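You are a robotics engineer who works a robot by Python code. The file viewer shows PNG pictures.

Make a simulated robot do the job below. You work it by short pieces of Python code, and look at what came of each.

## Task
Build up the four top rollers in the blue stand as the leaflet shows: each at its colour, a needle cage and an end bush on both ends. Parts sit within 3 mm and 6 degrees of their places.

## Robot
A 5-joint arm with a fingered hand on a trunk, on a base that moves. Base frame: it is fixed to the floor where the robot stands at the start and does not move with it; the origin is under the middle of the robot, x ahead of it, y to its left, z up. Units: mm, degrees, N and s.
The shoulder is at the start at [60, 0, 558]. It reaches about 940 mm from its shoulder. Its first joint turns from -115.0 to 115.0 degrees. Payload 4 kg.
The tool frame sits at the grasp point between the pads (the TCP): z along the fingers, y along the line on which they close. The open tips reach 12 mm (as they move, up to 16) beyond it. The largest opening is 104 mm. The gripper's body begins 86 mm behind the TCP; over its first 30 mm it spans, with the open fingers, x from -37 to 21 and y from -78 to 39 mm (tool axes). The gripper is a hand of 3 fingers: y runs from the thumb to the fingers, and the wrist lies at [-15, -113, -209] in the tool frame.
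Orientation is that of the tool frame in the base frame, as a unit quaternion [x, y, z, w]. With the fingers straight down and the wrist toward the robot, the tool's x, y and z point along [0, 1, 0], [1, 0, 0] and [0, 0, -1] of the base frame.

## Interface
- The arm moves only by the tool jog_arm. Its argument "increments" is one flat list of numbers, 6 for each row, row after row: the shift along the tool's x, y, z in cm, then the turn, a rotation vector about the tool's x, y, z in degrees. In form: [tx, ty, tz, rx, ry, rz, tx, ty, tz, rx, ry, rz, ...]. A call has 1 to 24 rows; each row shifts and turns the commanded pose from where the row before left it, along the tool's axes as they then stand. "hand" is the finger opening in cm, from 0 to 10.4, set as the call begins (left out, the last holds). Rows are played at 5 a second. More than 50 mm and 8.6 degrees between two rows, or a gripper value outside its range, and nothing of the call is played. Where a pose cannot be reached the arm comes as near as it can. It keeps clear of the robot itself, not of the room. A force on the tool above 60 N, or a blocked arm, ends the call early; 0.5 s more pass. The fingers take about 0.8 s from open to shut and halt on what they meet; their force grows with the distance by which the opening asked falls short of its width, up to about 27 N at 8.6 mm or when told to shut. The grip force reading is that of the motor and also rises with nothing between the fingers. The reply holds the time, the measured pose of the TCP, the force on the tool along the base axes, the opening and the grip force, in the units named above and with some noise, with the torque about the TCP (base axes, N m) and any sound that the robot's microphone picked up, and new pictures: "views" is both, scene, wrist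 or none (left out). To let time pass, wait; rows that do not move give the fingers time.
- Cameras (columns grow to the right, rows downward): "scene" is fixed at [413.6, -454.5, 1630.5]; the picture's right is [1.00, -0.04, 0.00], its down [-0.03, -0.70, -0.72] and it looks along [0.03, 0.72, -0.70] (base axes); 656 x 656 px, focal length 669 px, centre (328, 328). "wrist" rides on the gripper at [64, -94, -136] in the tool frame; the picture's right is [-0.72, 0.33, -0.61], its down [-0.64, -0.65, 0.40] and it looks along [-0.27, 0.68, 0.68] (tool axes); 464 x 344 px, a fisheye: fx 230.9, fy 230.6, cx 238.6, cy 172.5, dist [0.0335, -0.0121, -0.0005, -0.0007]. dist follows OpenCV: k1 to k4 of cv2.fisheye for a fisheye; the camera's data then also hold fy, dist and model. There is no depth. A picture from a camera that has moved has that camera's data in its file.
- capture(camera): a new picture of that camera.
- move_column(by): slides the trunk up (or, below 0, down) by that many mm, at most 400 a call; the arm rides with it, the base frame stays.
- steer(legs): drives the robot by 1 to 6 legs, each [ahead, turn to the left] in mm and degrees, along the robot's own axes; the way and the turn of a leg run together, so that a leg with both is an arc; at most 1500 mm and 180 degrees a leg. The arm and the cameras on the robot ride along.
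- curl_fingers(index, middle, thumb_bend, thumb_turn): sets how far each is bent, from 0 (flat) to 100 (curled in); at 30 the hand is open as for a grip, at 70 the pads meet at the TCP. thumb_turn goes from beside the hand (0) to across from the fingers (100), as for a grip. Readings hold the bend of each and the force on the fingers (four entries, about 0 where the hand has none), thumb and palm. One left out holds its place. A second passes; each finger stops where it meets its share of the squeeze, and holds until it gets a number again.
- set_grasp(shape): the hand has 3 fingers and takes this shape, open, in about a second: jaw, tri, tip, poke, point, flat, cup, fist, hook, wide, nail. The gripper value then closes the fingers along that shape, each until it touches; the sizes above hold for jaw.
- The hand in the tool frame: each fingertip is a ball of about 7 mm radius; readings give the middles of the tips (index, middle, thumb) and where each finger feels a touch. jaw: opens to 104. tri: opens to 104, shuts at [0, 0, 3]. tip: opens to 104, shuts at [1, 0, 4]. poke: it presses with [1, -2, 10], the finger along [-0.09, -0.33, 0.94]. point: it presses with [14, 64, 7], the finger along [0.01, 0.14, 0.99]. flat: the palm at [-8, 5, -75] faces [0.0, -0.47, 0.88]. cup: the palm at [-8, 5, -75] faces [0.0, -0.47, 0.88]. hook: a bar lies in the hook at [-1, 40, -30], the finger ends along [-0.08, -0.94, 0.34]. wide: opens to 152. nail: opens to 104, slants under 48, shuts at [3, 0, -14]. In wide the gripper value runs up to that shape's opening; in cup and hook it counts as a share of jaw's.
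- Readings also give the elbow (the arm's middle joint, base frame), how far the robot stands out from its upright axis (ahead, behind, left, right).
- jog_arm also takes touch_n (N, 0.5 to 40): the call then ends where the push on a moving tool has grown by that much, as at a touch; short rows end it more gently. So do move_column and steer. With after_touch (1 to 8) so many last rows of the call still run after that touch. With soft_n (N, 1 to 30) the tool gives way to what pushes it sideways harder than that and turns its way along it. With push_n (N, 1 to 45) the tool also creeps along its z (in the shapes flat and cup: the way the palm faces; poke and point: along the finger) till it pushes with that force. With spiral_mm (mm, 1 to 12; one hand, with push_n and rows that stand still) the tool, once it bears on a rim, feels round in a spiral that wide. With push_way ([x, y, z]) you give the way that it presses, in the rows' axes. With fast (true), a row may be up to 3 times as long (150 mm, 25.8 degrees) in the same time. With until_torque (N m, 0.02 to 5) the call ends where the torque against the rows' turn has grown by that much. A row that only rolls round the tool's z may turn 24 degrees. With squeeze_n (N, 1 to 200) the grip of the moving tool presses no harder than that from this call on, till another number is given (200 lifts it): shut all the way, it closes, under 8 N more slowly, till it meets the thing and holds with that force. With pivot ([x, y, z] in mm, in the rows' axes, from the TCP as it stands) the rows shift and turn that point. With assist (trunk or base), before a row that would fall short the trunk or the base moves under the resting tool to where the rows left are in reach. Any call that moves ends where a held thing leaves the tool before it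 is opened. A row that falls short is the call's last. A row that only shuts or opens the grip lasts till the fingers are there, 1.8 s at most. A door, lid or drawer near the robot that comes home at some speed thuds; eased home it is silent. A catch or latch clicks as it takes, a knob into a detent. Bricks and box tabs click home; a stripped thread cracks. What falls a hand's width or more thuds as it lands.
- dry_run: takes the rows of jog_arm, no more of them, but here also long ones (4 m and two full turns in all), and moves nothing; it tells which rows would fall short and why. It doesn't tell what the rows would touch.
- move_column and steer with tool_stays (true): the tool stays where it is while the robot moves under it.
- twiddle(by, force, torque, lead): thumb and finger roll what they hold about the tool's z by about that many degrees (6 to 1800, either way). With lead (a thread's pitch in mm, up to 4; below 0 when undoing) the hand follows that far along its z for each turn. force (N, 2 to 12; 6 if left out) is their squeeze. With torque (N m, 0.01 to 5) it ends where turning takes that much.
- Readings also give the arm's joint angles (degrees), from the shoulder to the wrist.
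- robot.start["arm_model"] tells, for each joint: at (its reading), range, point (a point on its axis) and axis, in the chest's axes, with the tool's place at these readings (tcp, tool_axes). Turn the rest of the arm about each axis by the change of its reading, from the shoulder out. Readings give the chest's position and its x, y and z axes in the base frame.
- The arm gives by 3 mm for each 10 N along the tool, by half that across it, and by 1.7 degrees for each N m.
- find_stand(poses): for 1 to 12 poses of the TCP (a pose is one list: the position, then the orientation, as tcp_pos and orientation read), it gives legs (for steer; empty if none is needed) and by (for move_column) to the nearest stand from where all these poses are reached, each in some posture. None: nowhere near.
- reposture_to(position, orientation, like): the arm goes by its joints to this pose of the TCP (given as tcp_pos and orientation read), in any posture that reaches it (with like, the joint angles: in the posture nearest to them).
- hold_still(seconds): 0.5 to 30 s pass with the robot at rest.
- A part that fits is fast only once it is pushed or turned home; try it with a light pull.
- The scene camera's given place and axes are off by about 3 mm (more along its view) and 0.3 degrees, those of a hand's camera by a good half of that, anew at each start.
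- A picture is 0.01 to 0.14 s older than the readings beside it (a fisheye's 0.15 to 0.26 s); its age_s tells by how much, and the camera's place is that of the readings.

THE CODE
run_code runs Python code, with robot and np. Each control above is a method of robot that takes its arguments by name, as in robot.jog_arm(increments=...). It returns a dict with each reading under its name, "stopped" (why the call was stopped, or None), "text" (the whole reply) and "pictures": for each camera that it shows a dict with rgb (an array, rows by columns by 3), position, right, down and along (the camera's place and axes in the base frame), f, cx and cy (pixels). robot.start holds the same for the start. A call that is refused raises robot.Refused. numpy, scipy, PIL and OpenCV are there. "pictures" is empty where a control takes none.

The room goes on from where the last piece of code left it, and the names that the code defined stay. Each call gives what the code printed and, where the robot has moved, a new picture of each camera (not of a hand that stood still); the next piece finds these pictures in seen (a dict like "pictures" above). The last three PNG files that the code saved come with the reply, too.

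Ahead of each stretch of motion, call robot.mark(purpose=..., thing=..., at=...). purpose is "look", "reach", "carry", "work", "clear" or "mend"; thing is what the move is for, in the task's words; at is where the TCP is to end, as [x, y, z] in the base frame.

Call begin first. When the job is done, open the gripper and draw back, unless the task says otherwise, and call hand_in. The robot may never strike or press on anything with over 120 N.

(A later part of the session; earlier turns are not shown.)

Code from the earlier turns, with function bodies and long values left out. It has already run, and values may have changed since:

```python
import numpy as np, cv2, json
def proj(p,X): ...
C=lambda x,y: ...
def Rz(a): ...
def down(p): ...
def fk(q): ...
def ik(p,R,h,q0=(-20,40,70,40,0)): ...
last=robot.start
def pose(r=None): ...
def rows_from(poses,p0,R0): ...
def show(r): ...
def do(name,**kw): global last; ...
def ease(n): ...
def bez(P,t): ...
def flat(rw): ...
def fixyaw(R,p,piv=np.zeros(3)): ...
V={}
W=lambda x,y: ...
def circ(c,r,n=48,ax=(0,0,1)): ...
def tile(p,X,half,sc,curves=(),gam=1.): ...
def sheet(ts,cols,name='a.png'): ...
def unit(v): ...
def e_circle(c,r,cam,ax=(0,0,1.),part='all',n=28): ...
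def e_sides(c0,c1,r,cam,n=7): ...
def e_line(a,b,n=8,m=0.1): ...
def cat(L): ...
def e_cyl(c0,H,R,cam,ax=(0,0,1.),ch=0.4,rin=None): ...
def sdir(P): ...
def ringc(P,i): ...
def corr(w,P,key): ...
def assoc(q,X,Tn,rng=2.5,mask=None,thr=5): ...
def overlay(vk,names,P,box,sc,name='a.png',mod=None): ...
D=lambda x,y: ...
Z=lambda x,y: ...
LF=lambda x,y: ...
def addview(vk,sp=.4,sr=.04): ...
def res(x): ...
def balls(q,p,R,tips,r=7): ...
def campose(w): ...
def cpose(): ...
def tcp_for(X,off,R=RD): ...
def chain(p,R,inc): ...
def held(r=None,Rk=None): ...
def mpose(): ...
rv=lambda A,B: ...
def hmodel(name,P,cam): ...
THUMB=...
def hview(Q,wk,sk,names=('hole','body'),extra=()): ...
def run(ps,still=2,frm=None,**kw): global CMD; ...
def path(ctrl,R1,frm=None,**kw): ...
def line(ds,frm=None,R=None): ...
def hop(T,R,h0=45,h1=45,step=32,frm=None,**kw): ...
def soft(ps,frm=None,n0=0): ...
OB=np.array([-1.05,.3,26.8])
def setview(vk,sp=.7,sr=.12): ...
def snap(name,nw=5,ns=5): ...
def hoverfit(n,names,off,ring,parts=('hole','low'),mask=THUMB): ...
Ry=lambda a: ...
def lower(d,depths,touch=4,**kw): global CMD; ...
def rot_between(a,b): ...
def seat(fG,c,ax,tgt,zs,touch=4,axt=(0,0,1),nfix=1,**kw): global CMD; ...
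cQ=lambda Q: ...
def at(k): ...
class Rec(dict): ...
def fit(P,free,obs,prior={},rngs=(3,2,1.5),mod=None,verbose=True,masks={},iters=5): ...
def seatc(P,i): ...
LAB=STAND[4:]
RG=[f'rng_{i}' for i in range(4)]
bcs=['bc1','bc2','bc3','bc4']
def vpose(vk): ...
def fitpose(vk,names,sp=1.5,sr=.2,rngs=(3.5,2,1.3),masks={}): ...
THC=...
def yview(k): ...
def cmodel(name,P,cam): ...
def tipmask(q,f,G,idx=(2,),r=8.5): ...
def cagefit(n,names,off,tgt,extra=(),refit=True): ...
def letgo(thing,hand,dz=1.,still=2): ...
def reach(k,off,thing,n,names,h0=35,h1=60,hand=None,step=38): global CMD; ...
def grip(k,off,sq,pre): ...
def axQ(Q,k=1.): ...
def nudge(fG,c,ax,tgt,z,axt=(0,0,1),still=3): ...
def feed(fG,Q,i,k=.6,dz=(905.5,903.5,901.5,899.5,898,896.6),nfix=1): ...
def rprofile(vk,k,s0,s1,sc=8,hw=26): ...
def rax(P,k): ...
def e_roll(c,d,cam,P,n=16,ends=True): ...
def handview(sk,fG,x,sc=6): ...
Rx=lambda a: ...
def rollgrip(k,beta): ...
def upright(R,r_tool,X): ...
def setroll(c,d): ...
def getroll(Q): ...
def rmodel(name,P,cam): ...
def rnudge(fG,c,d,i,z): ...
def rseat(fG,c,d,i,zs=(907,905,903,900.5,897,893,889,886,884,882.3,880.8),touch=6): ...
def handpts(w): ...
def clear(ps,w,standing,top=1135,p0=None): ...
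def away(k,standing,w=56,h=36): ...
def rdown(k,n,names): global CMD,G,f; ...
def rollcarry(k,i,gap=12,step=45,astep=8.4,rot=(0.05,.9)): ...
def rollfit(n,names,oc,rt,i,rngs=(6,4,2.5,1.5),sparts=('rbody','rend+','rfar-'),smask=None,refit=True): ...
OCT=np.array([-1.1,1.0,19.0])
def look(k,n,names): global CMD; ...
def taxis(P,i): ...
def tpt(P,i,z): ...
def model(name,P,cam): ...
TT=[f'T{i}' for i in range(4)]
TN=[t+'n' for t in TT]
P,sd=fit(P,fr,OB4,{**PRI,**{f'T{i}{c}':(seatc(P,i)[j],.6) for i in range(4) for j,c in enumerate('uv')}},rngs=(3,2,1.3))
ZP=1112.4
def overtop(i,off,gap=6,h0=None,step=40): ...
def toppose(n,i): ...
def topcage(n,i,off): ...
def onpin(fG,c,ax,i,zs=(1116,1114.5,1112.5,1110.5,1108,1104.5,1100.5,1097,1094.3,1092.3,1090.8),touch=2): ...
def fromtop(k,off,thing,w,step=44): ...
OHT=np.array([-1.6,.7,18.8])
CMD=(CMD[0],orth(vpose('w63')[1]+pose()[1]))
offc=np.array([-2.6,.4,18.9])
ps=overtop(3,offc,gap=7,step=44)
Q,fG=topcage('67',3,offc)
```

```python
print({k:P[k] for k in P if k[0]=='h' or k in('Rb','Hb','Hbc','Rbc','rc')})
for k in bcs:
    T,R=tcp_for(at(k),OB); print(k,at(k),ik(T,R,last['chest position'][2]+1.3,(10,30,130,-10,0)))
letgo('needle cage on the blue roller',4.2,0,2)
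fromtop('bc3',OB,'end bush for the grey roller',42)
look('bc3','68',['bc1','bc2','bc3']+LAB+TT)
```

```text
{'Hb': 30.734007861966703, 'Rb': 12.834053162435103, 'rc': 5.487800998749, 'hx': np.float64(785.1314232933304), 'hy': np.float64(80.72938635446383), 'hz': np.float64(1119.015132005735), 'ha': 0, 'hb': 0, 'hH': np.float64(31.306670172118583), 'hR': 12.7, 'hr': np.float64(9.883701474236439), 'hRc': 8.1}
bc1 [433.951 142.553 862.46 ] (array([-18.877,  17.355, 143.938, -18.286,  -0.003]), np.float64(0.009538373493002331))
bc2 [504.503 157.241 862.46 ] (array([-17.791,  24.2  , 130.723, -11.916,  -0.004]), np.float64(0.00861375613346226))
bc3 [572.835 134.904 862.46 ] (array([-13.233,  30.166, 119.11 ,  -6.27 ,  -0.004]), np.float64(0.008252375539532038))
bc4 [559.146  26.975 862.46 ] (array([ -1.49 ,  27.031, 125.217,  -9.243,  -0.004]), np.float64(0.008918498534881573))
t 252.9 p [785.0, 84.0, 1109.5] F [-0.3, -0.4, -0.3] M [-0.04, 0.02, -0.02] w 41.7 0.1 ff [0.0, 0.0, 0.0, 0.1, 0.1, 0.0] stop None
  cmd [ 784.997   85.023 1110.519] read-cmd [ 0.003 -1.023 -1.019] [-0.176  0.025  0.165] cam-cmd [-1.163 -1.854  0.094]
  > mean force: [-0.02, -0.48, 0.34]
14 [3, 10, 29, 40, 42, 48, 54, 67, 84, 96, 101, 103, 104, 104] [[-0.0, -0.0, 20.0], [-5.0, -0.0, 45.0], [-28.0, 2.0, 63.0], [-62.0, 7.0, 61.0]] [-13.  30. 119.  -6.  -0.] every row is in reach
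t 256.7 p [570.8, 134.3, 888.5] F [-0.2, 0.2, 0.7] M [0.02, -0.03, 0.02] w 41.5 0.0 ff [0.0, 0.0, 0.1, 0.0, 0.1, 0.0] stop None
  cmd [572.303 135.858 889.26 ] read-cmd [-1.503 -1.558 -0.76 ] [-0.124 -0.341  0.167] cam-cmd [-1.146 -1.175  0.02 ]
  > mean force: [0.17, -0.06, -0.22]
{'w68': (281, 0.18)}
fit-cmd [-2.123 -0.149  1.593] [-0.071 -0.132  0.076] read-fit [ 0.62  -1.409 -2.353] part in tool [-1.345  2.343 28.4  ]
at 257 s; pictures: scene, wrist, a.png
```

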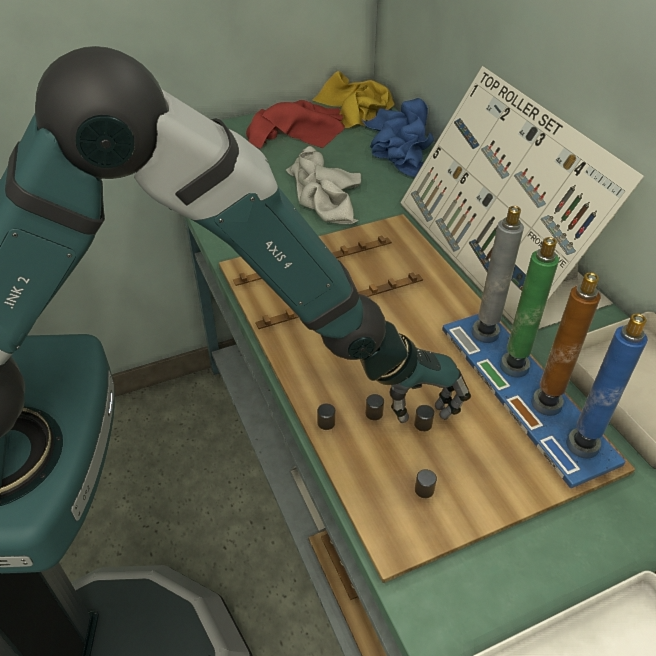

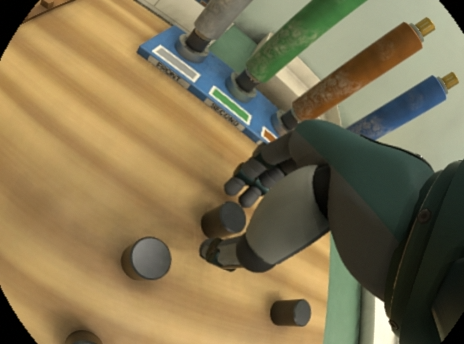

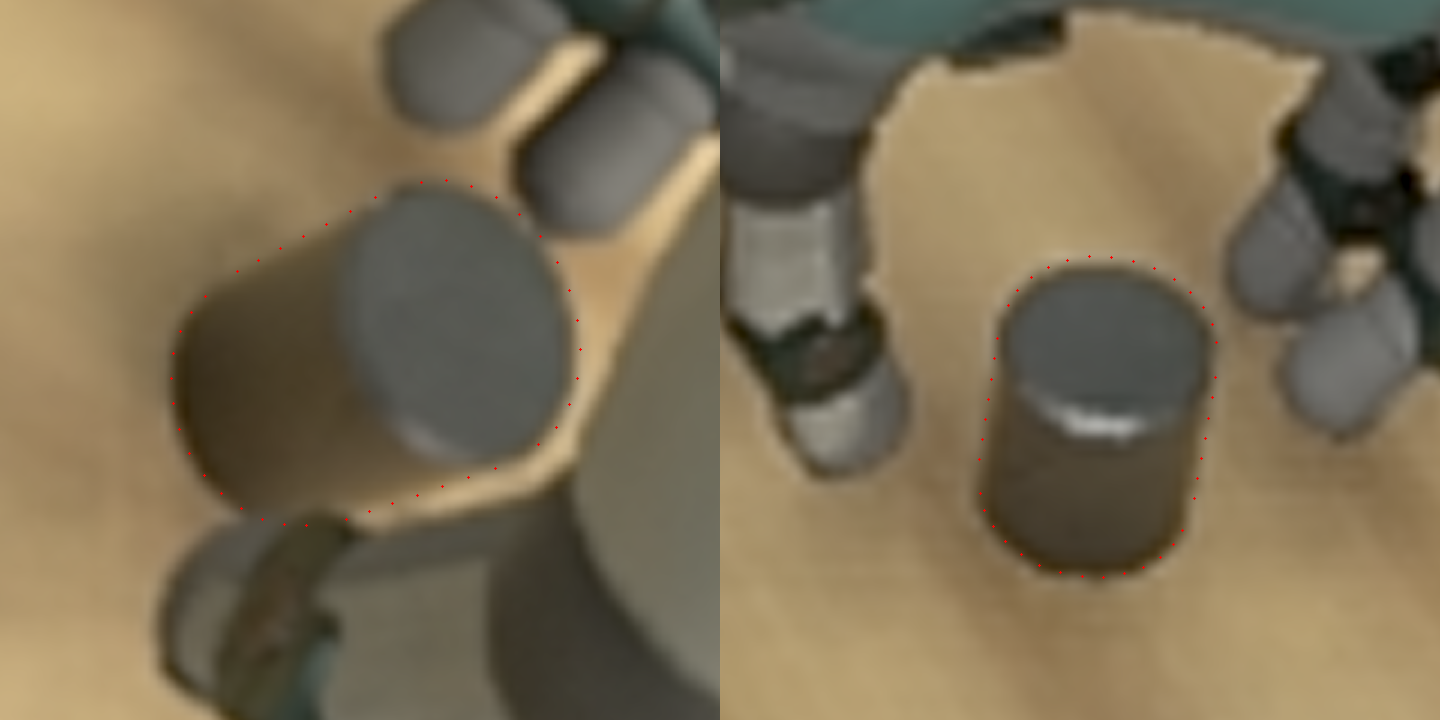

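```python
grip('bc3',OB,12,3.4)
qw,qs=snap('69'); f,G=fitpose('w69',['bc1','bc2']+LAB+TT,sp=2.,rngs=(5,3.5,2,1.3)); print('fit-cmd',f-CMD[0],rv(G,CMD[1]))
P['hH']=30.5
def heldbush(n,f,G,off,base=None,sz=.8):
    P['hx'],P['hy'],P['hz']=f+G@off; P['ha']=P['hb']=0
    pr={'ha':(0,3),'hb':(0,3),'hz':(P['hz'] if base is None else base,sz)}; qs=corr(V['s'+n],P,None)
    Q,sd=fit(P,['hx','hy','hz','ha','hb'],{'w'+n:['body'],'s'+n:['body']},pr,mod=hmodel,masks={'w'+n:[THUMB],'s'+n:tipmask(qs,f,G,(2,1,0),8)},rngs=(2.2,1.5,1.1))
    c=cQ(Q); print({k:(round(float(Q[k]),2),round(float(sd[k]),2)) for k in sd},'in tool',G.T@(c-f),'axis in tool',np.degrees(G.T@axQ(Q,1))[:2])
    return Q
Q=heldbush('69',f,G,OB,862.5,.4)
ts=[]
for k,h,s in(('w69',42,9),('s69',32,12)):
    q=corr(V[k],Q,k); t=tile(q,cQ(Q)+[0,0,15],h,s,[hmodel('body',Q,q['position'])[0]],gam=.7); ts.append(t)
sheet(ts,2); print(THUMB,THC)
```

```text
t 257.6 p [572.6, 136.7, 887.8] F [0.9, 0.3, 0.1] M [0.04, -0.04, -0.03] w 34.1 0.1 ff [0.0, 0.0, 0.0, 0.0, 0.0, 0.0] stop None
  cmd [572.303 135.858 889.26 ] read-cmd [ 0.297  0.842 -1.46 ] [-0.124 -0.341  0.167] cam-cmd [ 1.065 -0.052  0.403]
t 259.1 p [572.6, 136.7, 887.5] F [0.7, 0.5, 0.4] M [-0.02, 0.0, -0.04] w 20.4 8.3 ff [4.4, 3.5, 0.0, 0.1, 6.7, 0.0] stop None
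  cmd [572.303 135.858 889.26 ] read-cmd [ 0.297  0.842 -1.76 ] [ 0.037 -0.322  0.167] cam-cmd [ 0.944 -0.048  0.185]
  > mean force: [0.13, 0.0, 0.02]
  > touch: [[2.5, 9.9, 3.1], [-9.9, 12.0, 3.0], [-1.3, -13.1, 2.9]]
(array([-5.651, -0.567]), np.float64(13.26632394257356), array([3.1, 3. , 2.9]))
{'w69': (253, 0.18)}
fit-cmd [-0.111  0.92   0.339] [-0.032 -0.121  0.077]
{'w69': (24, 0.5), 's69': (26, 0.15)}
{'hx': (572.68, 0.33), 'hy': (133.77, 0.34), 'hz': (862.25, 0.24), 'ha': (2.65, 1.43), 'hb': (1.0, 1.42)} in tool [-3.011 -0.273 27.351] axis in tool [0.301 2.914]
[(200, 250), (214, 236), (222, 227), (245, 226), (255, 195), (300, 165), (464, 150), (464, 344), (385, 344), (327, 238), (272, 270), (228, 262)] [(205.54166666666666, 238.54166666666666), (207.625, 223.95833333333334), (214.29166666666666, 220.625), (220.54166666666666, 218.95833333333334), (225.54166666666666, 216.45833333333334), (230.95833333333334, 218.375), (239.70833333333334, 217.875), (247.20833333333334, 217.29166666666666), (253.875, 221.875), (253.875, 251.875), (215.54166666666666, 251.875)]
at 259 s; pictures: scene, wrist, a.png
```

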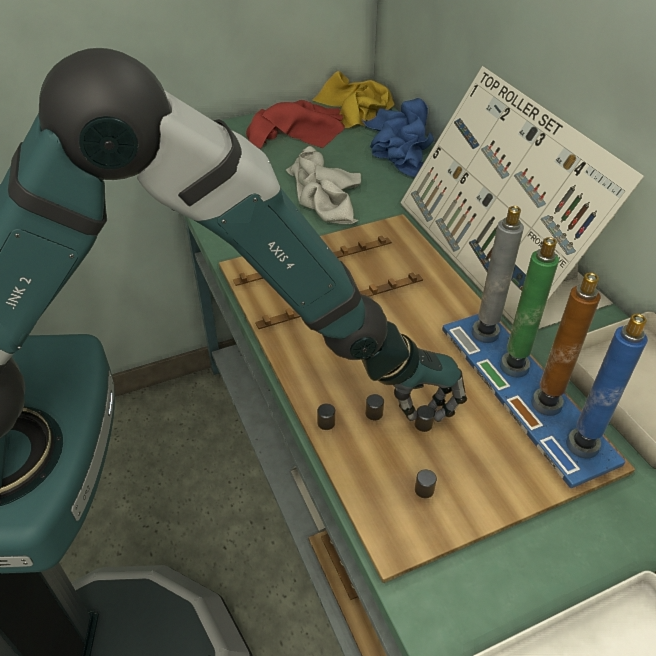

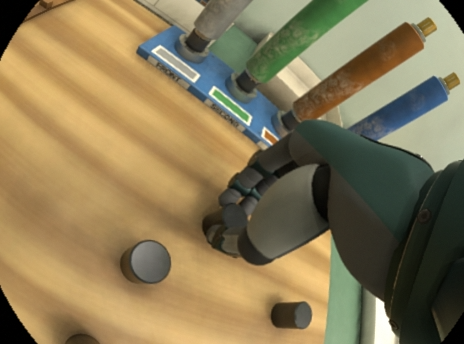

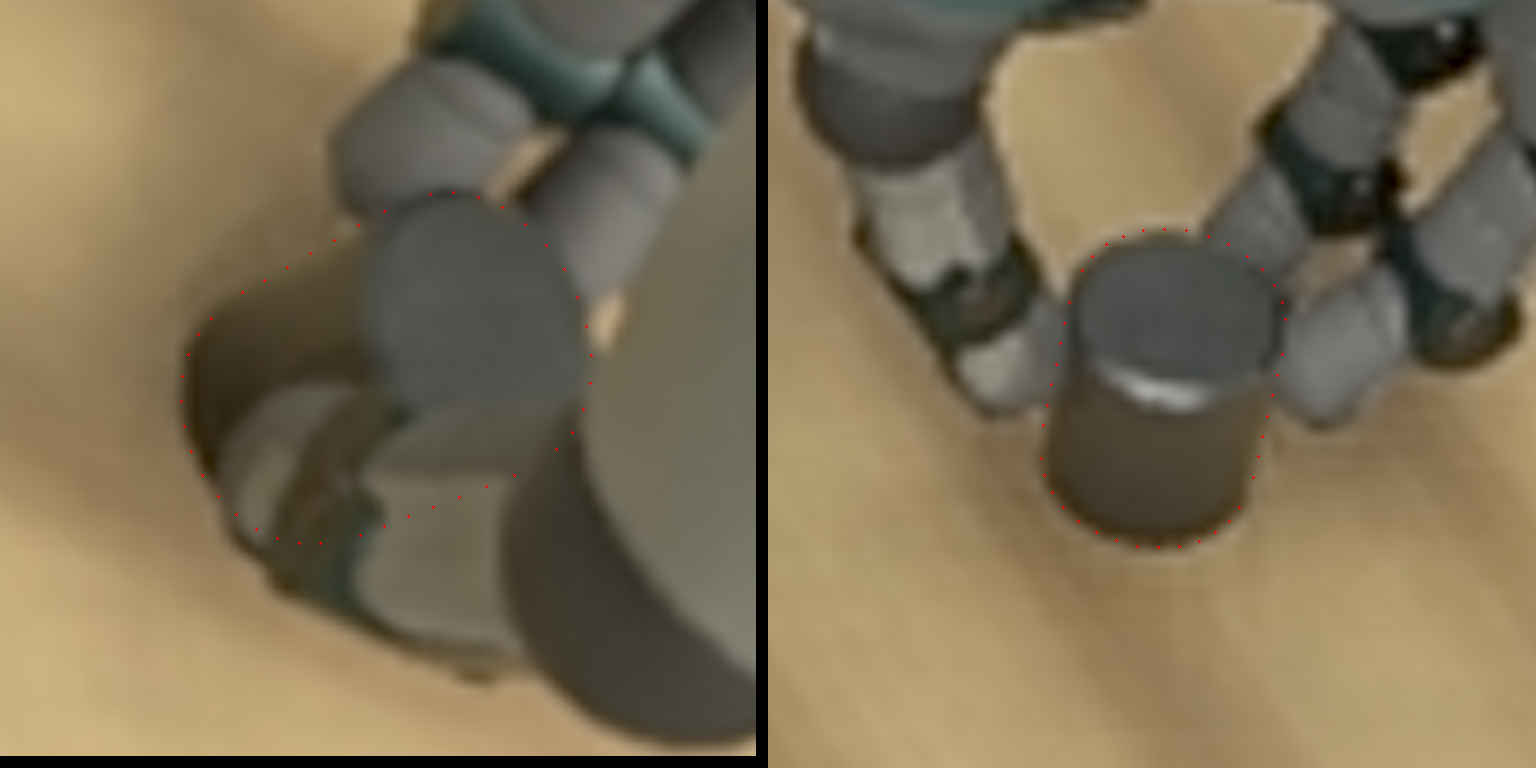

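```python
q=corr(V['w69'],Q,'w69'); c0=np.round(proj(q,(cQ(Q)+[0,0,15])[None])[0]); print(c0)
THB=[tuple(c0-42+np.array(p)/9) for p in [(195,480),(215,420),(270,368),(350,365),(420,385),(565,380),(575,330),(640,180),(756,100),(756,756),(250,756)]]
offb=np.array([-2.8,0.,27.3])
def topbush(n,i,off):
    f,G=toppose(n,i); print('hand fit-cmd',f-CMD[0],rv(G,CMD[1]),'read-fit',pose()[0]-f); tgt=tpt(P,i,ZP)
    P['hx'],P['hy'],P['hz']=f+G@off; P['ha']=P['hb']=0
    pr={'ha':(0,3),'hb':(0,3),'hz':(P['hz'],.8)}; qs=corr(V['s'+n],P,None)
    Q,sd=fit(P,['hx','hy','hz','ha','hb'],{'w'+n:['body'],'s'+n:['body']},pr,mod=hmodel,masks={'w'+n:[THB],'s'+n:tipmask(qs,f,G,(2,1,0),8)},rngs=(2.,1.4,1.1))
    c=cQ(Q); print({k:(round(float(Q[k]),2),round(float(sd[k]),2)) for k in sd},'in tool',G.T@(c-f),'target-held',tgt-c,'pred',tgt-(f+G@off))
    showtop(n,i,Q); overlay('w'+n,LAB+RG+TT+TN,P,(40,100,400,344),3.5,'b.png'); return Q,(f,G)
def cagetop(i,P,cam):
    b,a=taxis(P,i); return e_sides(tpt(P,i,1093),tpt(P,i,1111),8.1,cam,8)[0]
def showtop(n,i,Q):
    ts=[]
    for k,h,s in(('w'+n,42,9),('s'+n,32,12)):
        q=corr(V[k],Q,k); ts.append(tile(q,cQ(Q)+[0,0,-3],h,s,[hmodel(m,Q,q['position'])[0] for m in ['body']+[f'T{i}'+x for x in 'unc']]+[cagetop(i,Q,q['position'])],gam=.7))
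    sheet(ts,2)
robot.mark(purpose='carry',thing='end bush onto the grey roller',at=tcp_for(tpt(P,0,1091),offb)[0].tolist())
ps=overtop(0,offb,gap=7,step=44); run(ps,still=3)
snap('70'); Q,fG=topbush('70',0,offb)
```

```text
[224. 224.]
13 [(73, np.float64(0.0)), (65, np.float64(0.0)), (58, np.float64(0.0)), (59, np.float64(0.0))] [110, 110, 109, 106, 99, 89, 84, 77, 67, 58, 51, 40, 22] [(180, -230), (180, -203), (179, -170), (176, -133), (170, -94), (158, -54), (140, -18), (116, 11), (91, 29), (63, 37), (31, 36), (7, 26), (3, 7)] every row is in reach
t 262.7 p [692.7, 305.4, 1148.4] F [-0.4, -0.5, -0.6] M [0.03, -0.03, -0.01] w 18.3 12.1 ff [4.9, 5.8, 0.0, 0.1, 8.9, 0.0] stop None
  cmd [ 695.914  306.609 1146.7  ] read-cmd [-3.214 -1.209  1.7  ] [ 0.069 -0.317 -0.128] cam-cmd [-2.705 -3.319  2.627]
  > mean force: [0.03, -0.1, -0.66]
  > touch: [[3.4, 8.9, 4.0], [-9.9, 12.4, 4.0], [-0.9, -12.2, 3.0]]
{'w70': (418, 0.2), 's70': (65, 0.18)}
top moved [0.22  0.133 0.   ]
hand fit-cmd [-1.283  0.25   2.177] [ 0.002 -0.133 -0.322] read-fit [-1.931 -1.46  -0.477]
{'w70': (20, 0.64), 's70': (24, 0.25)}
{'hx': (695.19, 0.43), 'hy': (303.54, 0.36), 'hz': (1121.2, 0.27), 'ha': (2.87, 1.89), 'hb': (1.56, 1.18)} in tool [-3.229 -0.913 27.681] target-held [ 2.109  0.665 -8.797] pred [ 1.454 -0.101 -9.18 ]
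at 263 s; pictures: scene, wrist, a.png, b.png
```

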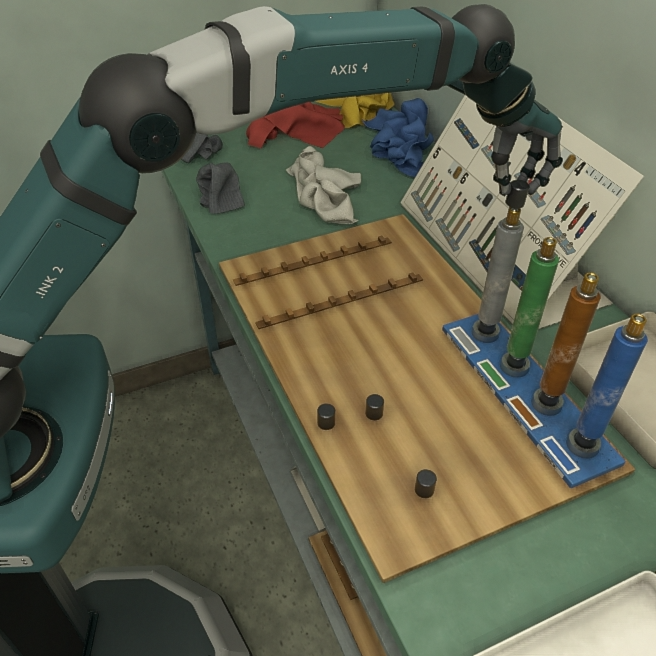

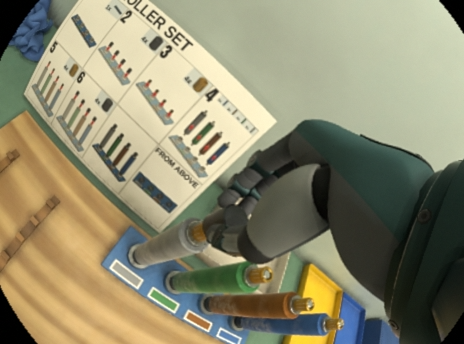

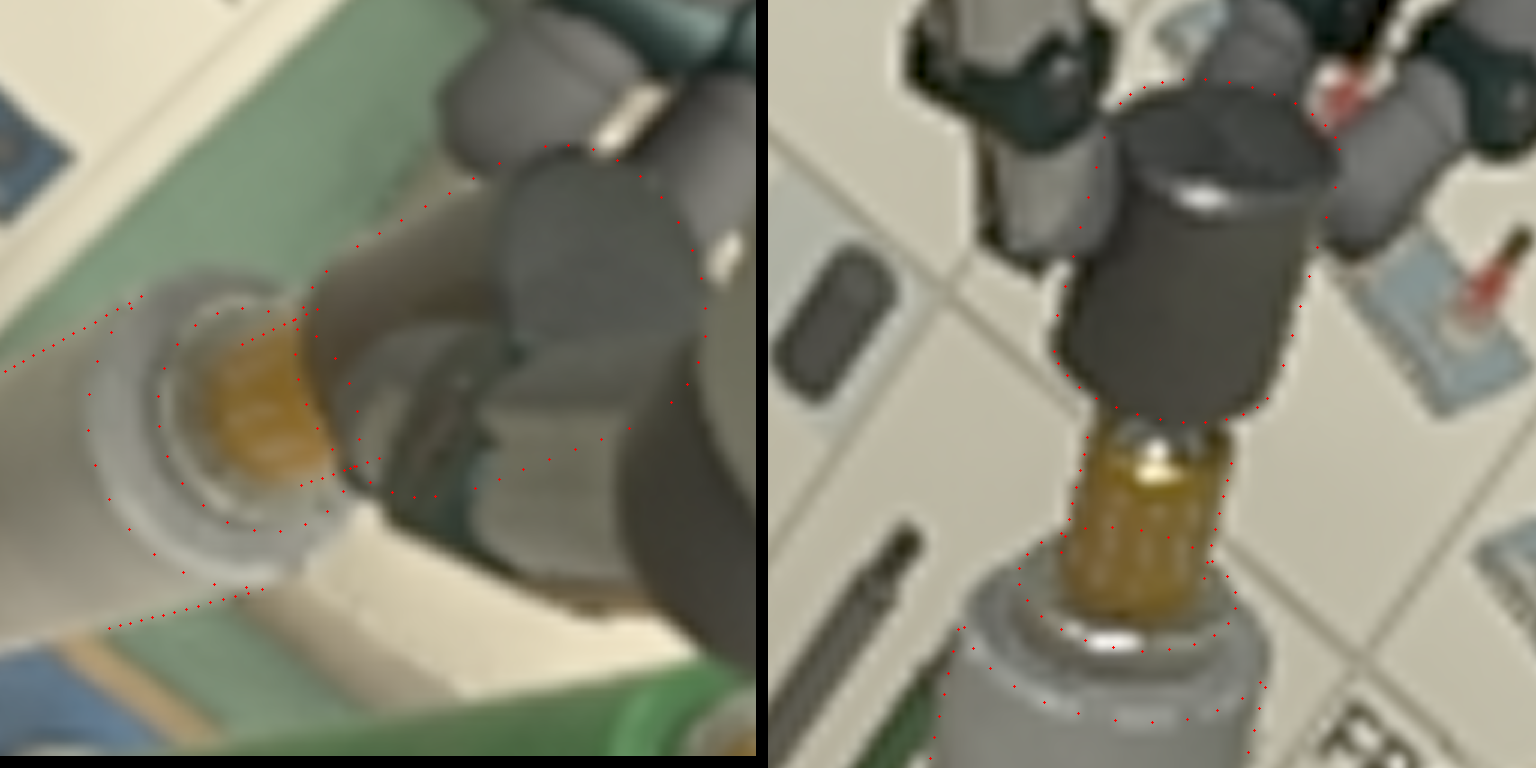

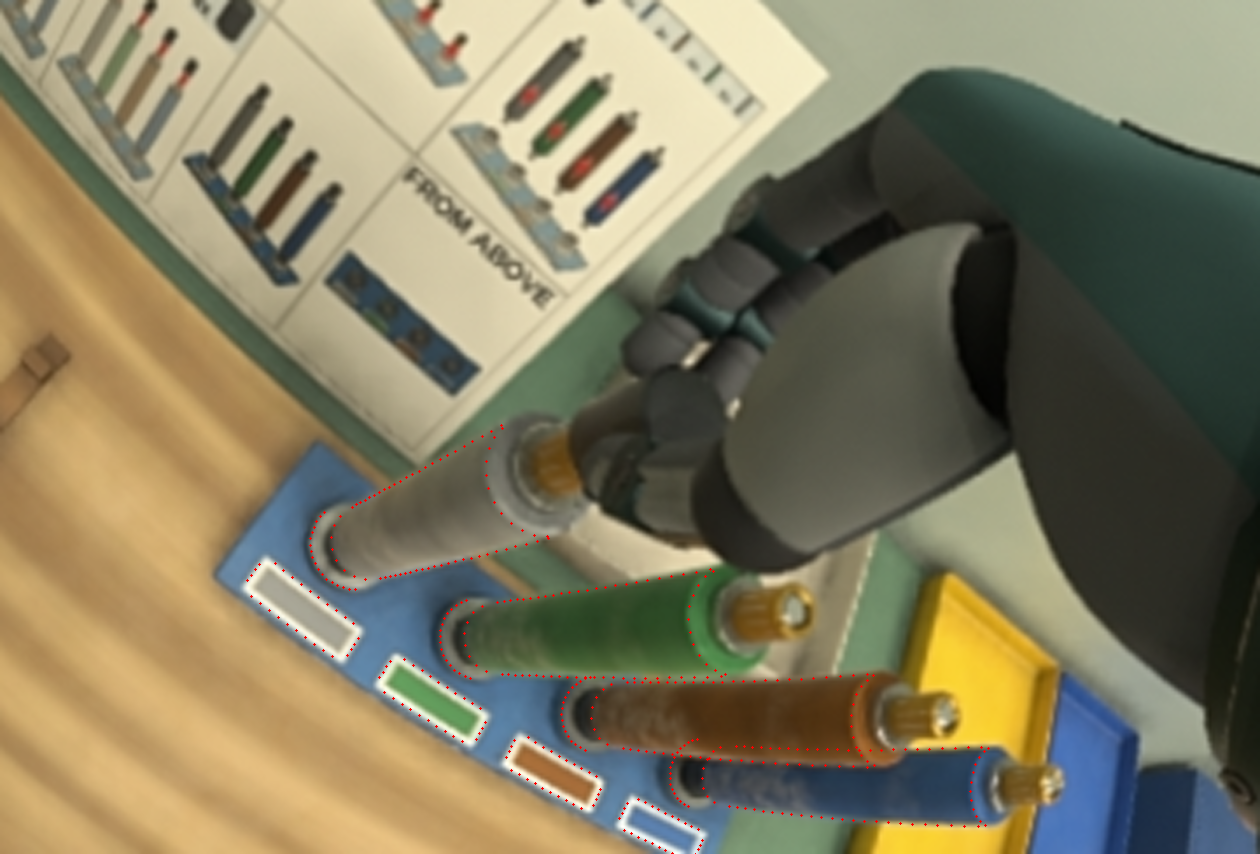

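```python
def bmodel(name,P,cam):
    ax=unit([np.radians(P['ha']),np.radians(P['hb']),1]); c=np.array([P['hx'],P['hy'],P['hz']])
    if name=='blow': return cat([e_circle(c+.6*ax,P['hR']-P['bch'],cam,ax,'near',60),e_sides(c+1.5*ax,c+ax*(P['hH']-2.5),P['hR'],cam,18)])
    if name=='btop': return e_circle(c+(P['hH']-.5)*ax,P['hR']-P['tch'],cam,ax,'far',36)
    return model(name,P,cam)
P['bch']=.3; P['tch']=.6
f,G=fG
for n,ff in(('69',vpose('w69')),('70',fG)):
  for free in ([],['hR','hH']):
    P['hx'],P['hy'],P['hz']=ff[0]+ff[1]@offb; P['ha']=P['hb']=0
    pr={'ha':(0,3),'hb':(0,3),'hz':(P['hz'],.6),'hR':(12.7,.3),'hH':(30.3,.7)}; qs=corr(V['s'+n],P,None)
    Q,sd=fit(P,['hx','hy','hz','ha','hb']+free,{'w'+n:['blow','btop'],'s'+n:['blow','btop']},pr,mod=bmodel,masks={'w'+n:[THB],'s'+n:tipmask(qs,*ff,(2,1,0),7)},rngs=(2.,1.4,1.1))
    c=cQ(Q); print(n,{k:(round(float(Q[k]),2),round(float(sd[k]),2)) for k in sd},'in tool',ff[1].T@(c-ff[0]),'target-held',tpt(P,0,ZP)-c)
ts=[]
for k,h,s in(('w70',36,10),('s70',26,14)):
    q=corr(V[k],Q,k); ts.append(tile(q,cQ(Q)+[0,0,8],h,s,[bmodel(m,Q,q['position'])[0] for m in ['blow','btop']],gam=.7))
sheet(ts,2)
```

```text
{'w69': (42, 0.39), 's69': (57, 0.15)}
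69 {'hx': (572.85, 0.22), 'hy': (133.9, 0.21), 'hz': (862.26, 0.2), 'ha': (2.72, 1.1), 'hb': (0.78, 1.01)} in tool [-2.923 -0.076 27.343] target-held [124.447 170.306 250.141]
{'w69': (41, 0.28), 's69': (58, 0.14)}
69 {'hx': (572.93, 0.22), 'hy': (134.06, 0.23), 'hz': (862.31, 0.28), 'ha': (1.46, 1.21), 'hb': (-0.92, 1.19), 'hR': (12.71, 0.12), 'hH': (30.89, 0.41)} in tool [-2.786  0.044 27.288] target-held [124.362 170.144 250.086]
{'w70': (43, 0.59), 's70': (56, 0.21)}
70 {'hx': (694.76, 0.27), 'hy': (303.29, 0.24), 'hz': (1121.46, 0.19), 'ha': (4.97, 1.18), 'hb': (1.42, 0.91)} in tool [-3.28  -1.408 27.419] target-held [ 2.541  0.914 -9.058]
{'w70': (43, 0.42), 's70': (56, 0.14)}
70 {'hx': (694.74, 0.26), 'hy': (303.39, 0.26), 'hz': (1121.43, 0.25), 'ha': (4.92, 1.18), 'hb': (0.53, 0.98), 'hR': (12.6, 0.12), 'hH': (30.77, 0.4)} in tool [-3.188 -1.38  27.447] target-held [ 2.553  0.819 -9.03 ]
at 263 s; pictures: a.png
```

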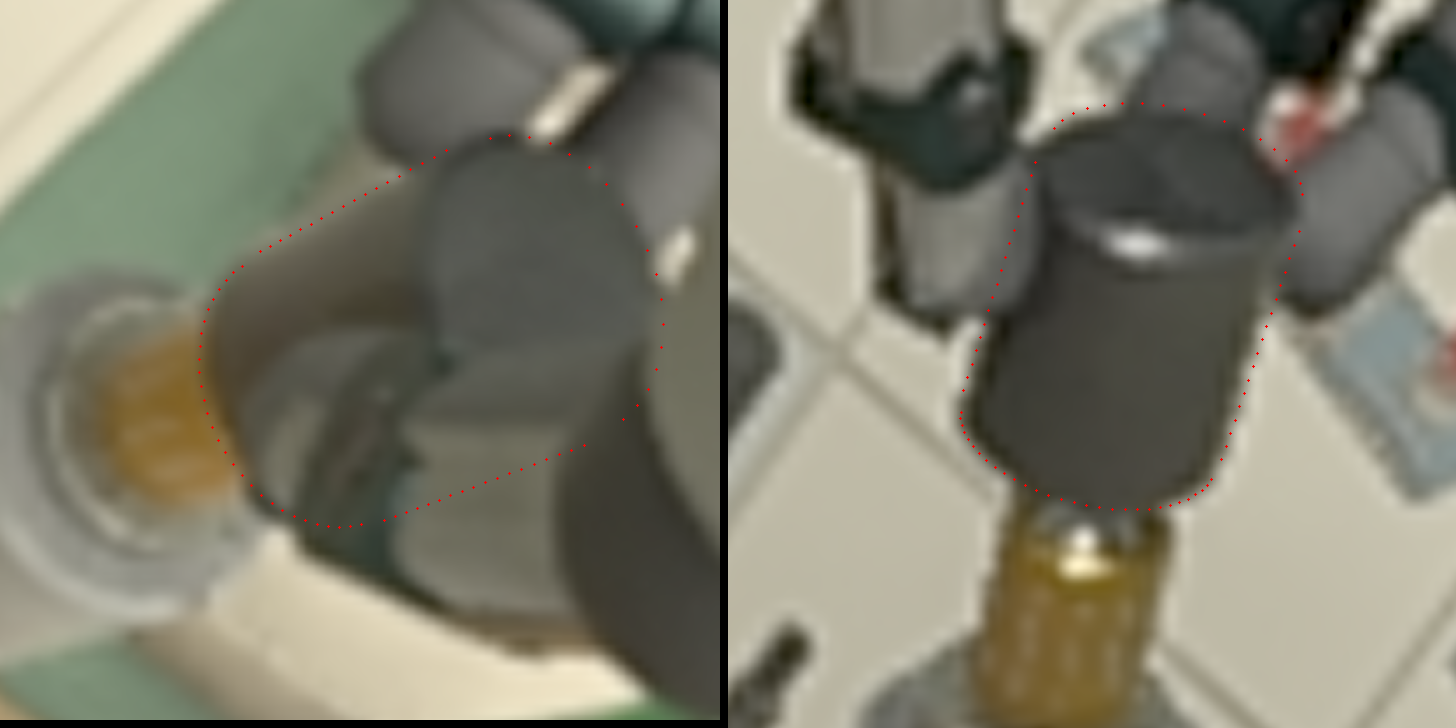

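```python
def topbush(n,i,off):
    f,G=toppose(n,i); print('hand fit-cmd',f-CMD[0],rv(G,CMD[1]),'read-fit',pose()[0]-f); tgt=tpt(P,i,ZP)
    P['hx'],P['hy'],P['hz']=f+G@off; P['ha']=P['hb']=0; P['hH']=30.8; P['hR']=12.65
    pr={'ha':(0,3.5),'hb':(0,3.5),'hz':(P['hz'],.7)}; qs=corr(V['s'+n],P,None)
    Q,sd=fit(P,['hx','hy','hz','ha','hb'],{'w'+n:['blow','btop'],'s'+n:['blow','btop']},pr,mod=bmodel,masks={'w'+n:[THB],'s'+n:tipmask(qs,f,G,(2,1,0),7)},rngs=(2.,1.4,1.1))
    c=cQ(Q); print({k:(round(float(Q[k]),2),round(float(sd[k]),2)) for k in sd},'in tool',G.T@(c-f),'target-held',tgt-c,'pred',tgt-(f+G@off))
    showtop(n,i,Q); overlay('w'+n,LAB+RG+TT+TN,P,(40,100,400,344),3.5,'b.png'); return Q,(f,G)
def showtop(n,i,Q):
    ts=[]
    for k,h,s in(('w'+n,42,9),('s'+n,32,12)):
        q=corr(V[k],Q,k); ts.append(tile(q,cQ(Q)+[0,0,0],h,s,[bmodel(m,Q,q['position'])[0] for m in ['blow','btop']+[f'T{i}'+x for x in 'unc']]+[cagetop(i,Q,q['position'])],gam=.7))
    sheet(ts,2)
off=nudge(fG,cQ(Q),axQ(Q,.8),tpt(P,0,ZP),ZP+3.5)
snap('71'); Q,fG=topbush('71',0,off)
```

```text
t 264.0 p [694.1, 306.0, 1141.4] F [0.7, 0.3, -0.3] M [-0.03, 0.0, 0.04] w 18.2 11.6 ff [4.8, 5.8, 0.0, 0.0, 8.9, 0.1] stop None
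  cmd [ 695.187  307.404 1143.3  ] read-cmd [-1.087 -1.404 -1.9  ] [-0.252 -0.204  0.261] cam-cmd [-1.477 -1.534 -0.176]
  > mean force: [0.39, 0.27, -0.93]
  > touch: [[2.7, 9.8, 4.3], [-10.2, 12.2, 3.8], [-0.8, -11.9, 2.9]]
{'w71': (381, 0.2), 's71': (65, 0.19)}
top moved [-0.054 -0.422  0.   ]
hand fit-cmd [ 0.109 -0.489 -0.413] [-0.243 -0.183  0.242] read-fit [-1.195 -0.915 -1.487]
{'w71': (41, 0.28), 's71': (56, 0.24)}
{'hx': (696.82, 0.26), 'hy': (302.75, 0.26), 'hz': (1115.87, 0.18), 'ha': (1.58, 1.2), 'hb': (1.45, 0.96)} in tool [-3.665 -2.352 27.034] target-held [ 0.422  1.036 -3.467] pred [-0.264  0.174 -3.108]
at 264 s; pictures: scene, wrist, a.png, b.png
```

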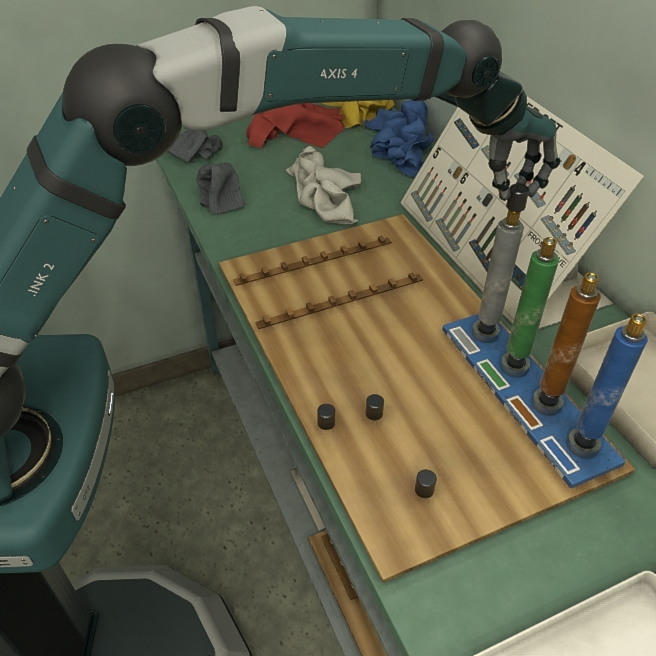

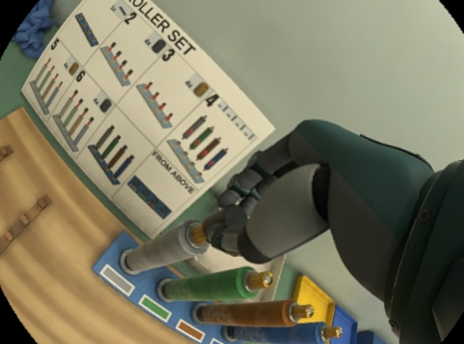

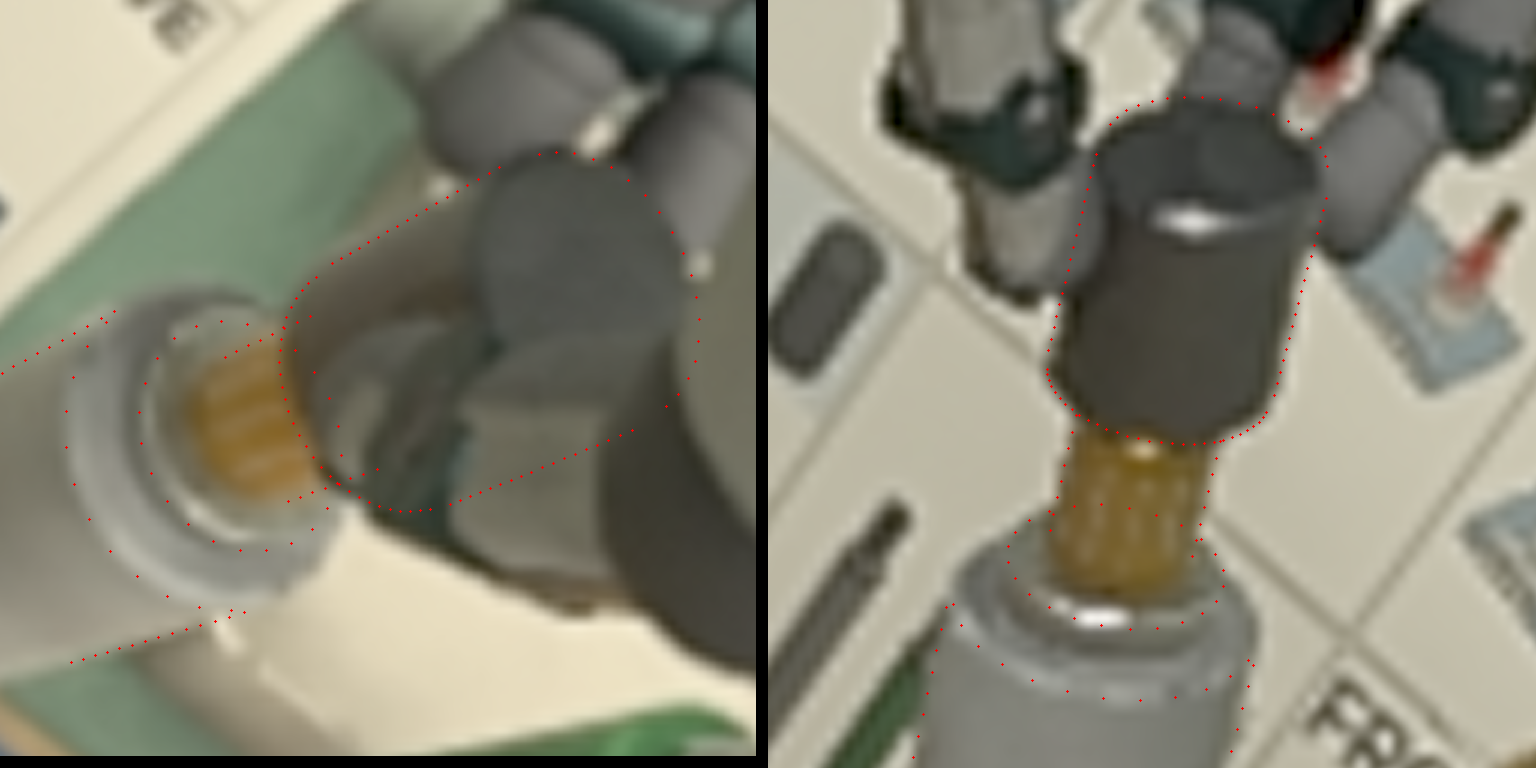

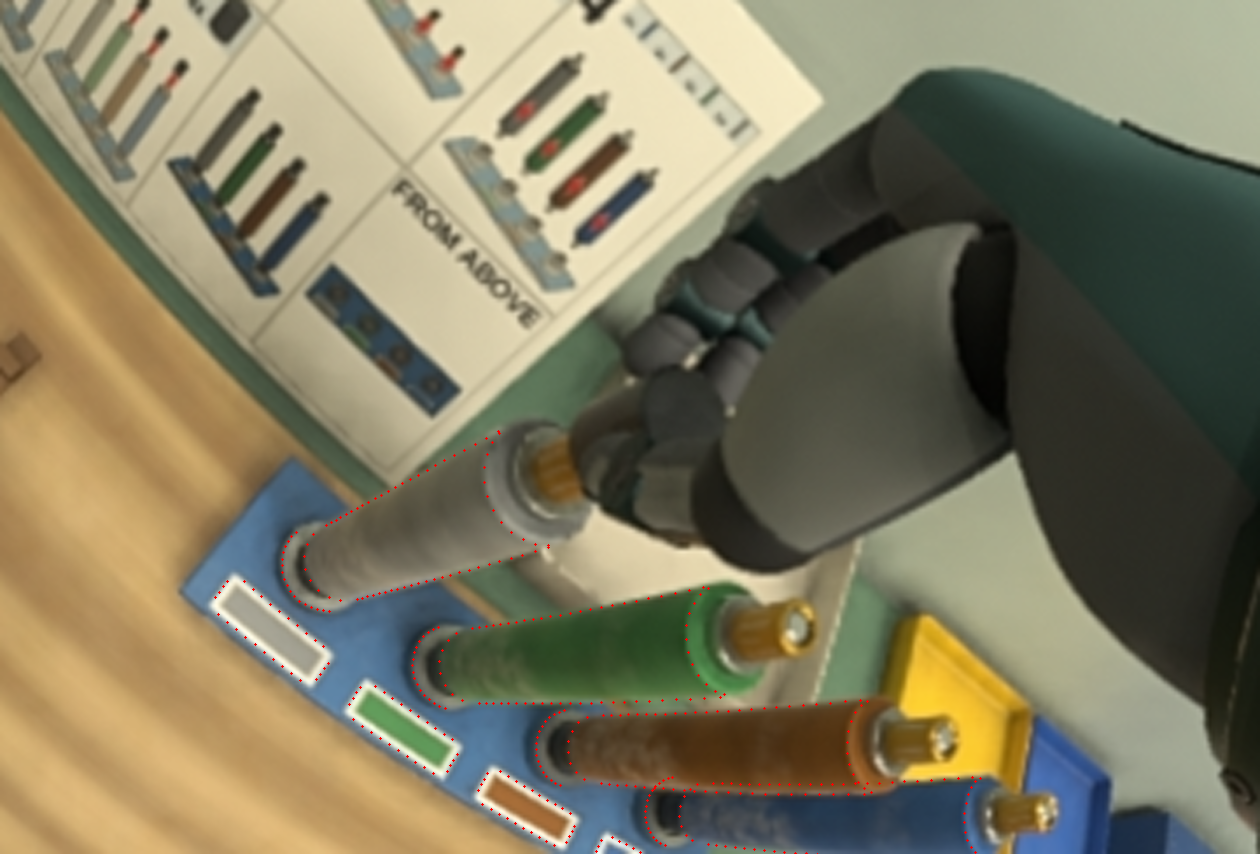

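```python
c=.65*cQ(Q)+.35*(fG[0]+fG[1]@off)
r=onpin(fG,c,axQ(Q,.6),0,zs=(1115,1114,1112.7,1111.3,1109.5,1107,1103.5,1100,1097,1094.3,1092.3,1090.5),touch=3.5)
qw,qs=snap('72'); ts=[]
for k,h,s in(('w72',42,9),('s72',32,12)):
    q=corr(V[k],P,None); ts.append(tile(q,tpt(P,0,1098),h,s,[],gam=.7))
sheet(ts,2)
```

```text
t 266.8 p [692.9, 306.7, 1118.0] F [0.2, 0.5, 1.4] M [0.0, 0.05, 0.02] w 18.2 11.9 ff [4.6, 6.9, 0.1, 0.0, 10.0, 0.1] stop None
  cmd [ 695.05   307.251 1117.669] read-cmd [-2.15  -0.551  0.331] [-0.168  0.092  0.08 ] cam-cmd [-1.516 -1.54  -0.449]
  > touch: [[2.7, 8.3, 3.9], [-10.0, 11.8, 4.2], [-2.4, -12.2, 3.4]]
  held point now at z 1092.3
at 267 s; pictures: scene, wrist, a.png
```

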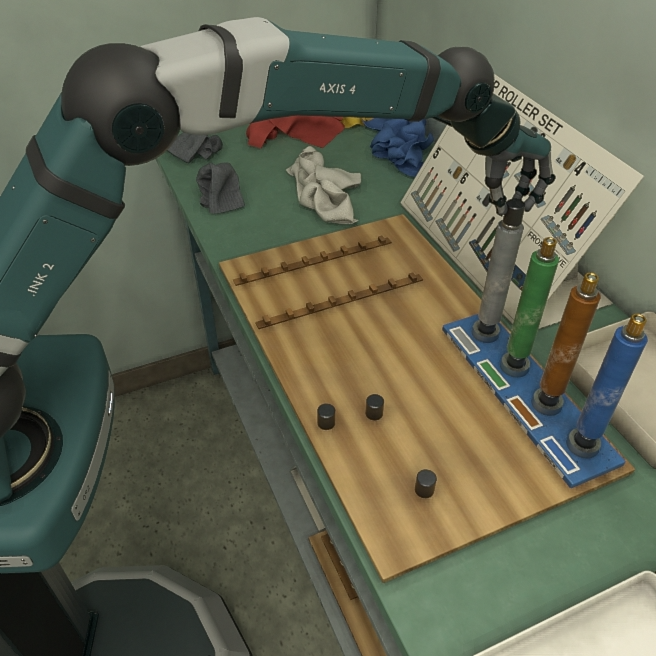

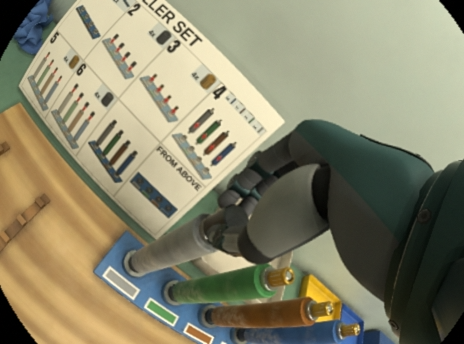

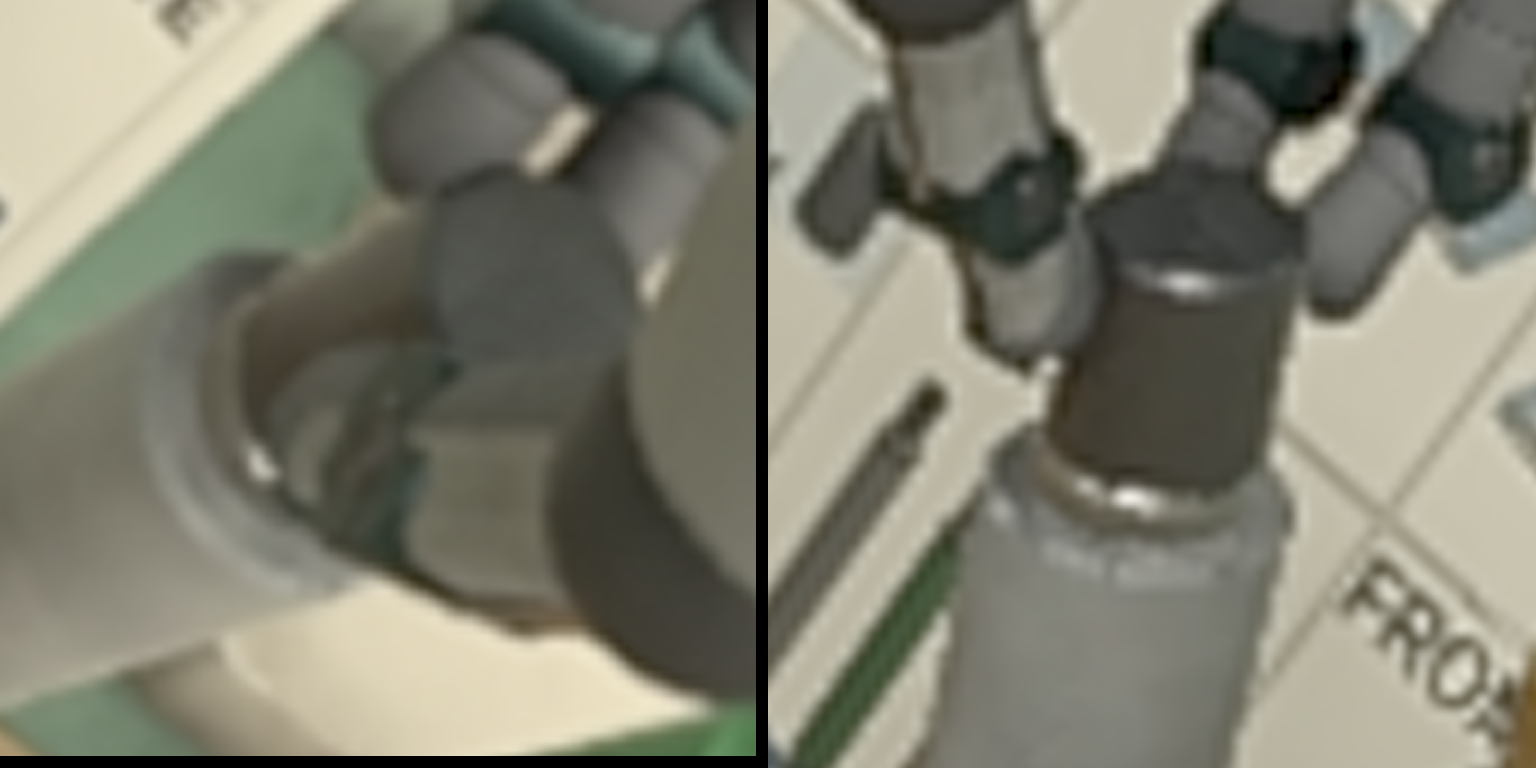

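```python
letgo('end bush on the grey roller',4.2,0,2)
fromtop('bc2',OB,'end bush for the green roller',42)
look('bc2','73',['bc1','bc2','bc4']+LAB+TT)
```

```text
t 268.4 p [692.9, 307.0, 1117.3] F [-0.3, -0.5, -0.1] M [-0.02, 0.01, 0.01] w 42.8 0.0 ff [0.0, 0.0, 0.1, 0.1, 0.1, 0.0] stop None
  cmd [ 695.05   307.251 1117.669] read-cmd [-2.15  -0.251 -0.369] [-0.168  0.092  0.08 ] cam-cmd [-1.525 -2.286 -0.35 ]
  > mean force: [0.12, 0.09, 0.83]
14 [3, 16, 39, 48, 52, 68, 89, 106, 126, 142, 152, 156, 158, 158] [[-0.0, -0.0, 21.0], [-5.0, -3.0, 47.0], [-27.0, -17.0, 63.0], [-57.0, -38.0, 59.0]] [-18.  24. 131. -12.  -0.] would fall short: row 6 (row 6: the arm can't take that pose from this posture; short by 22.0 mm and 2.0 degrees; no clear posture reaches the last pose from here; with assist the robot looks for a place from which the rows are in reach)
Traceback (most recent call last):
  File "code105", line 2, in <module>
    fromtop('bc2',OB,'end bush for the green roller',42)
    ~~~~~~~^^^^^^^^^^^^^^^^^^^^^^^^^^^^^^^^^^^^^^^^^^^^^
  File "code88", line 8, in fromtop
    assert 'every row' in t and len(ps)<=20 and min(c_[0] for c_ in cl[2:])>=12
           ^^^^^^^^^^^^^^^^^^^^^^^^^^^^^^^^^^^^^^^^^^^^^^^^^^^^^^^^^^^^^^^^^^^^
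AssertionError
at 268 s; pictures: scene, wrist
```

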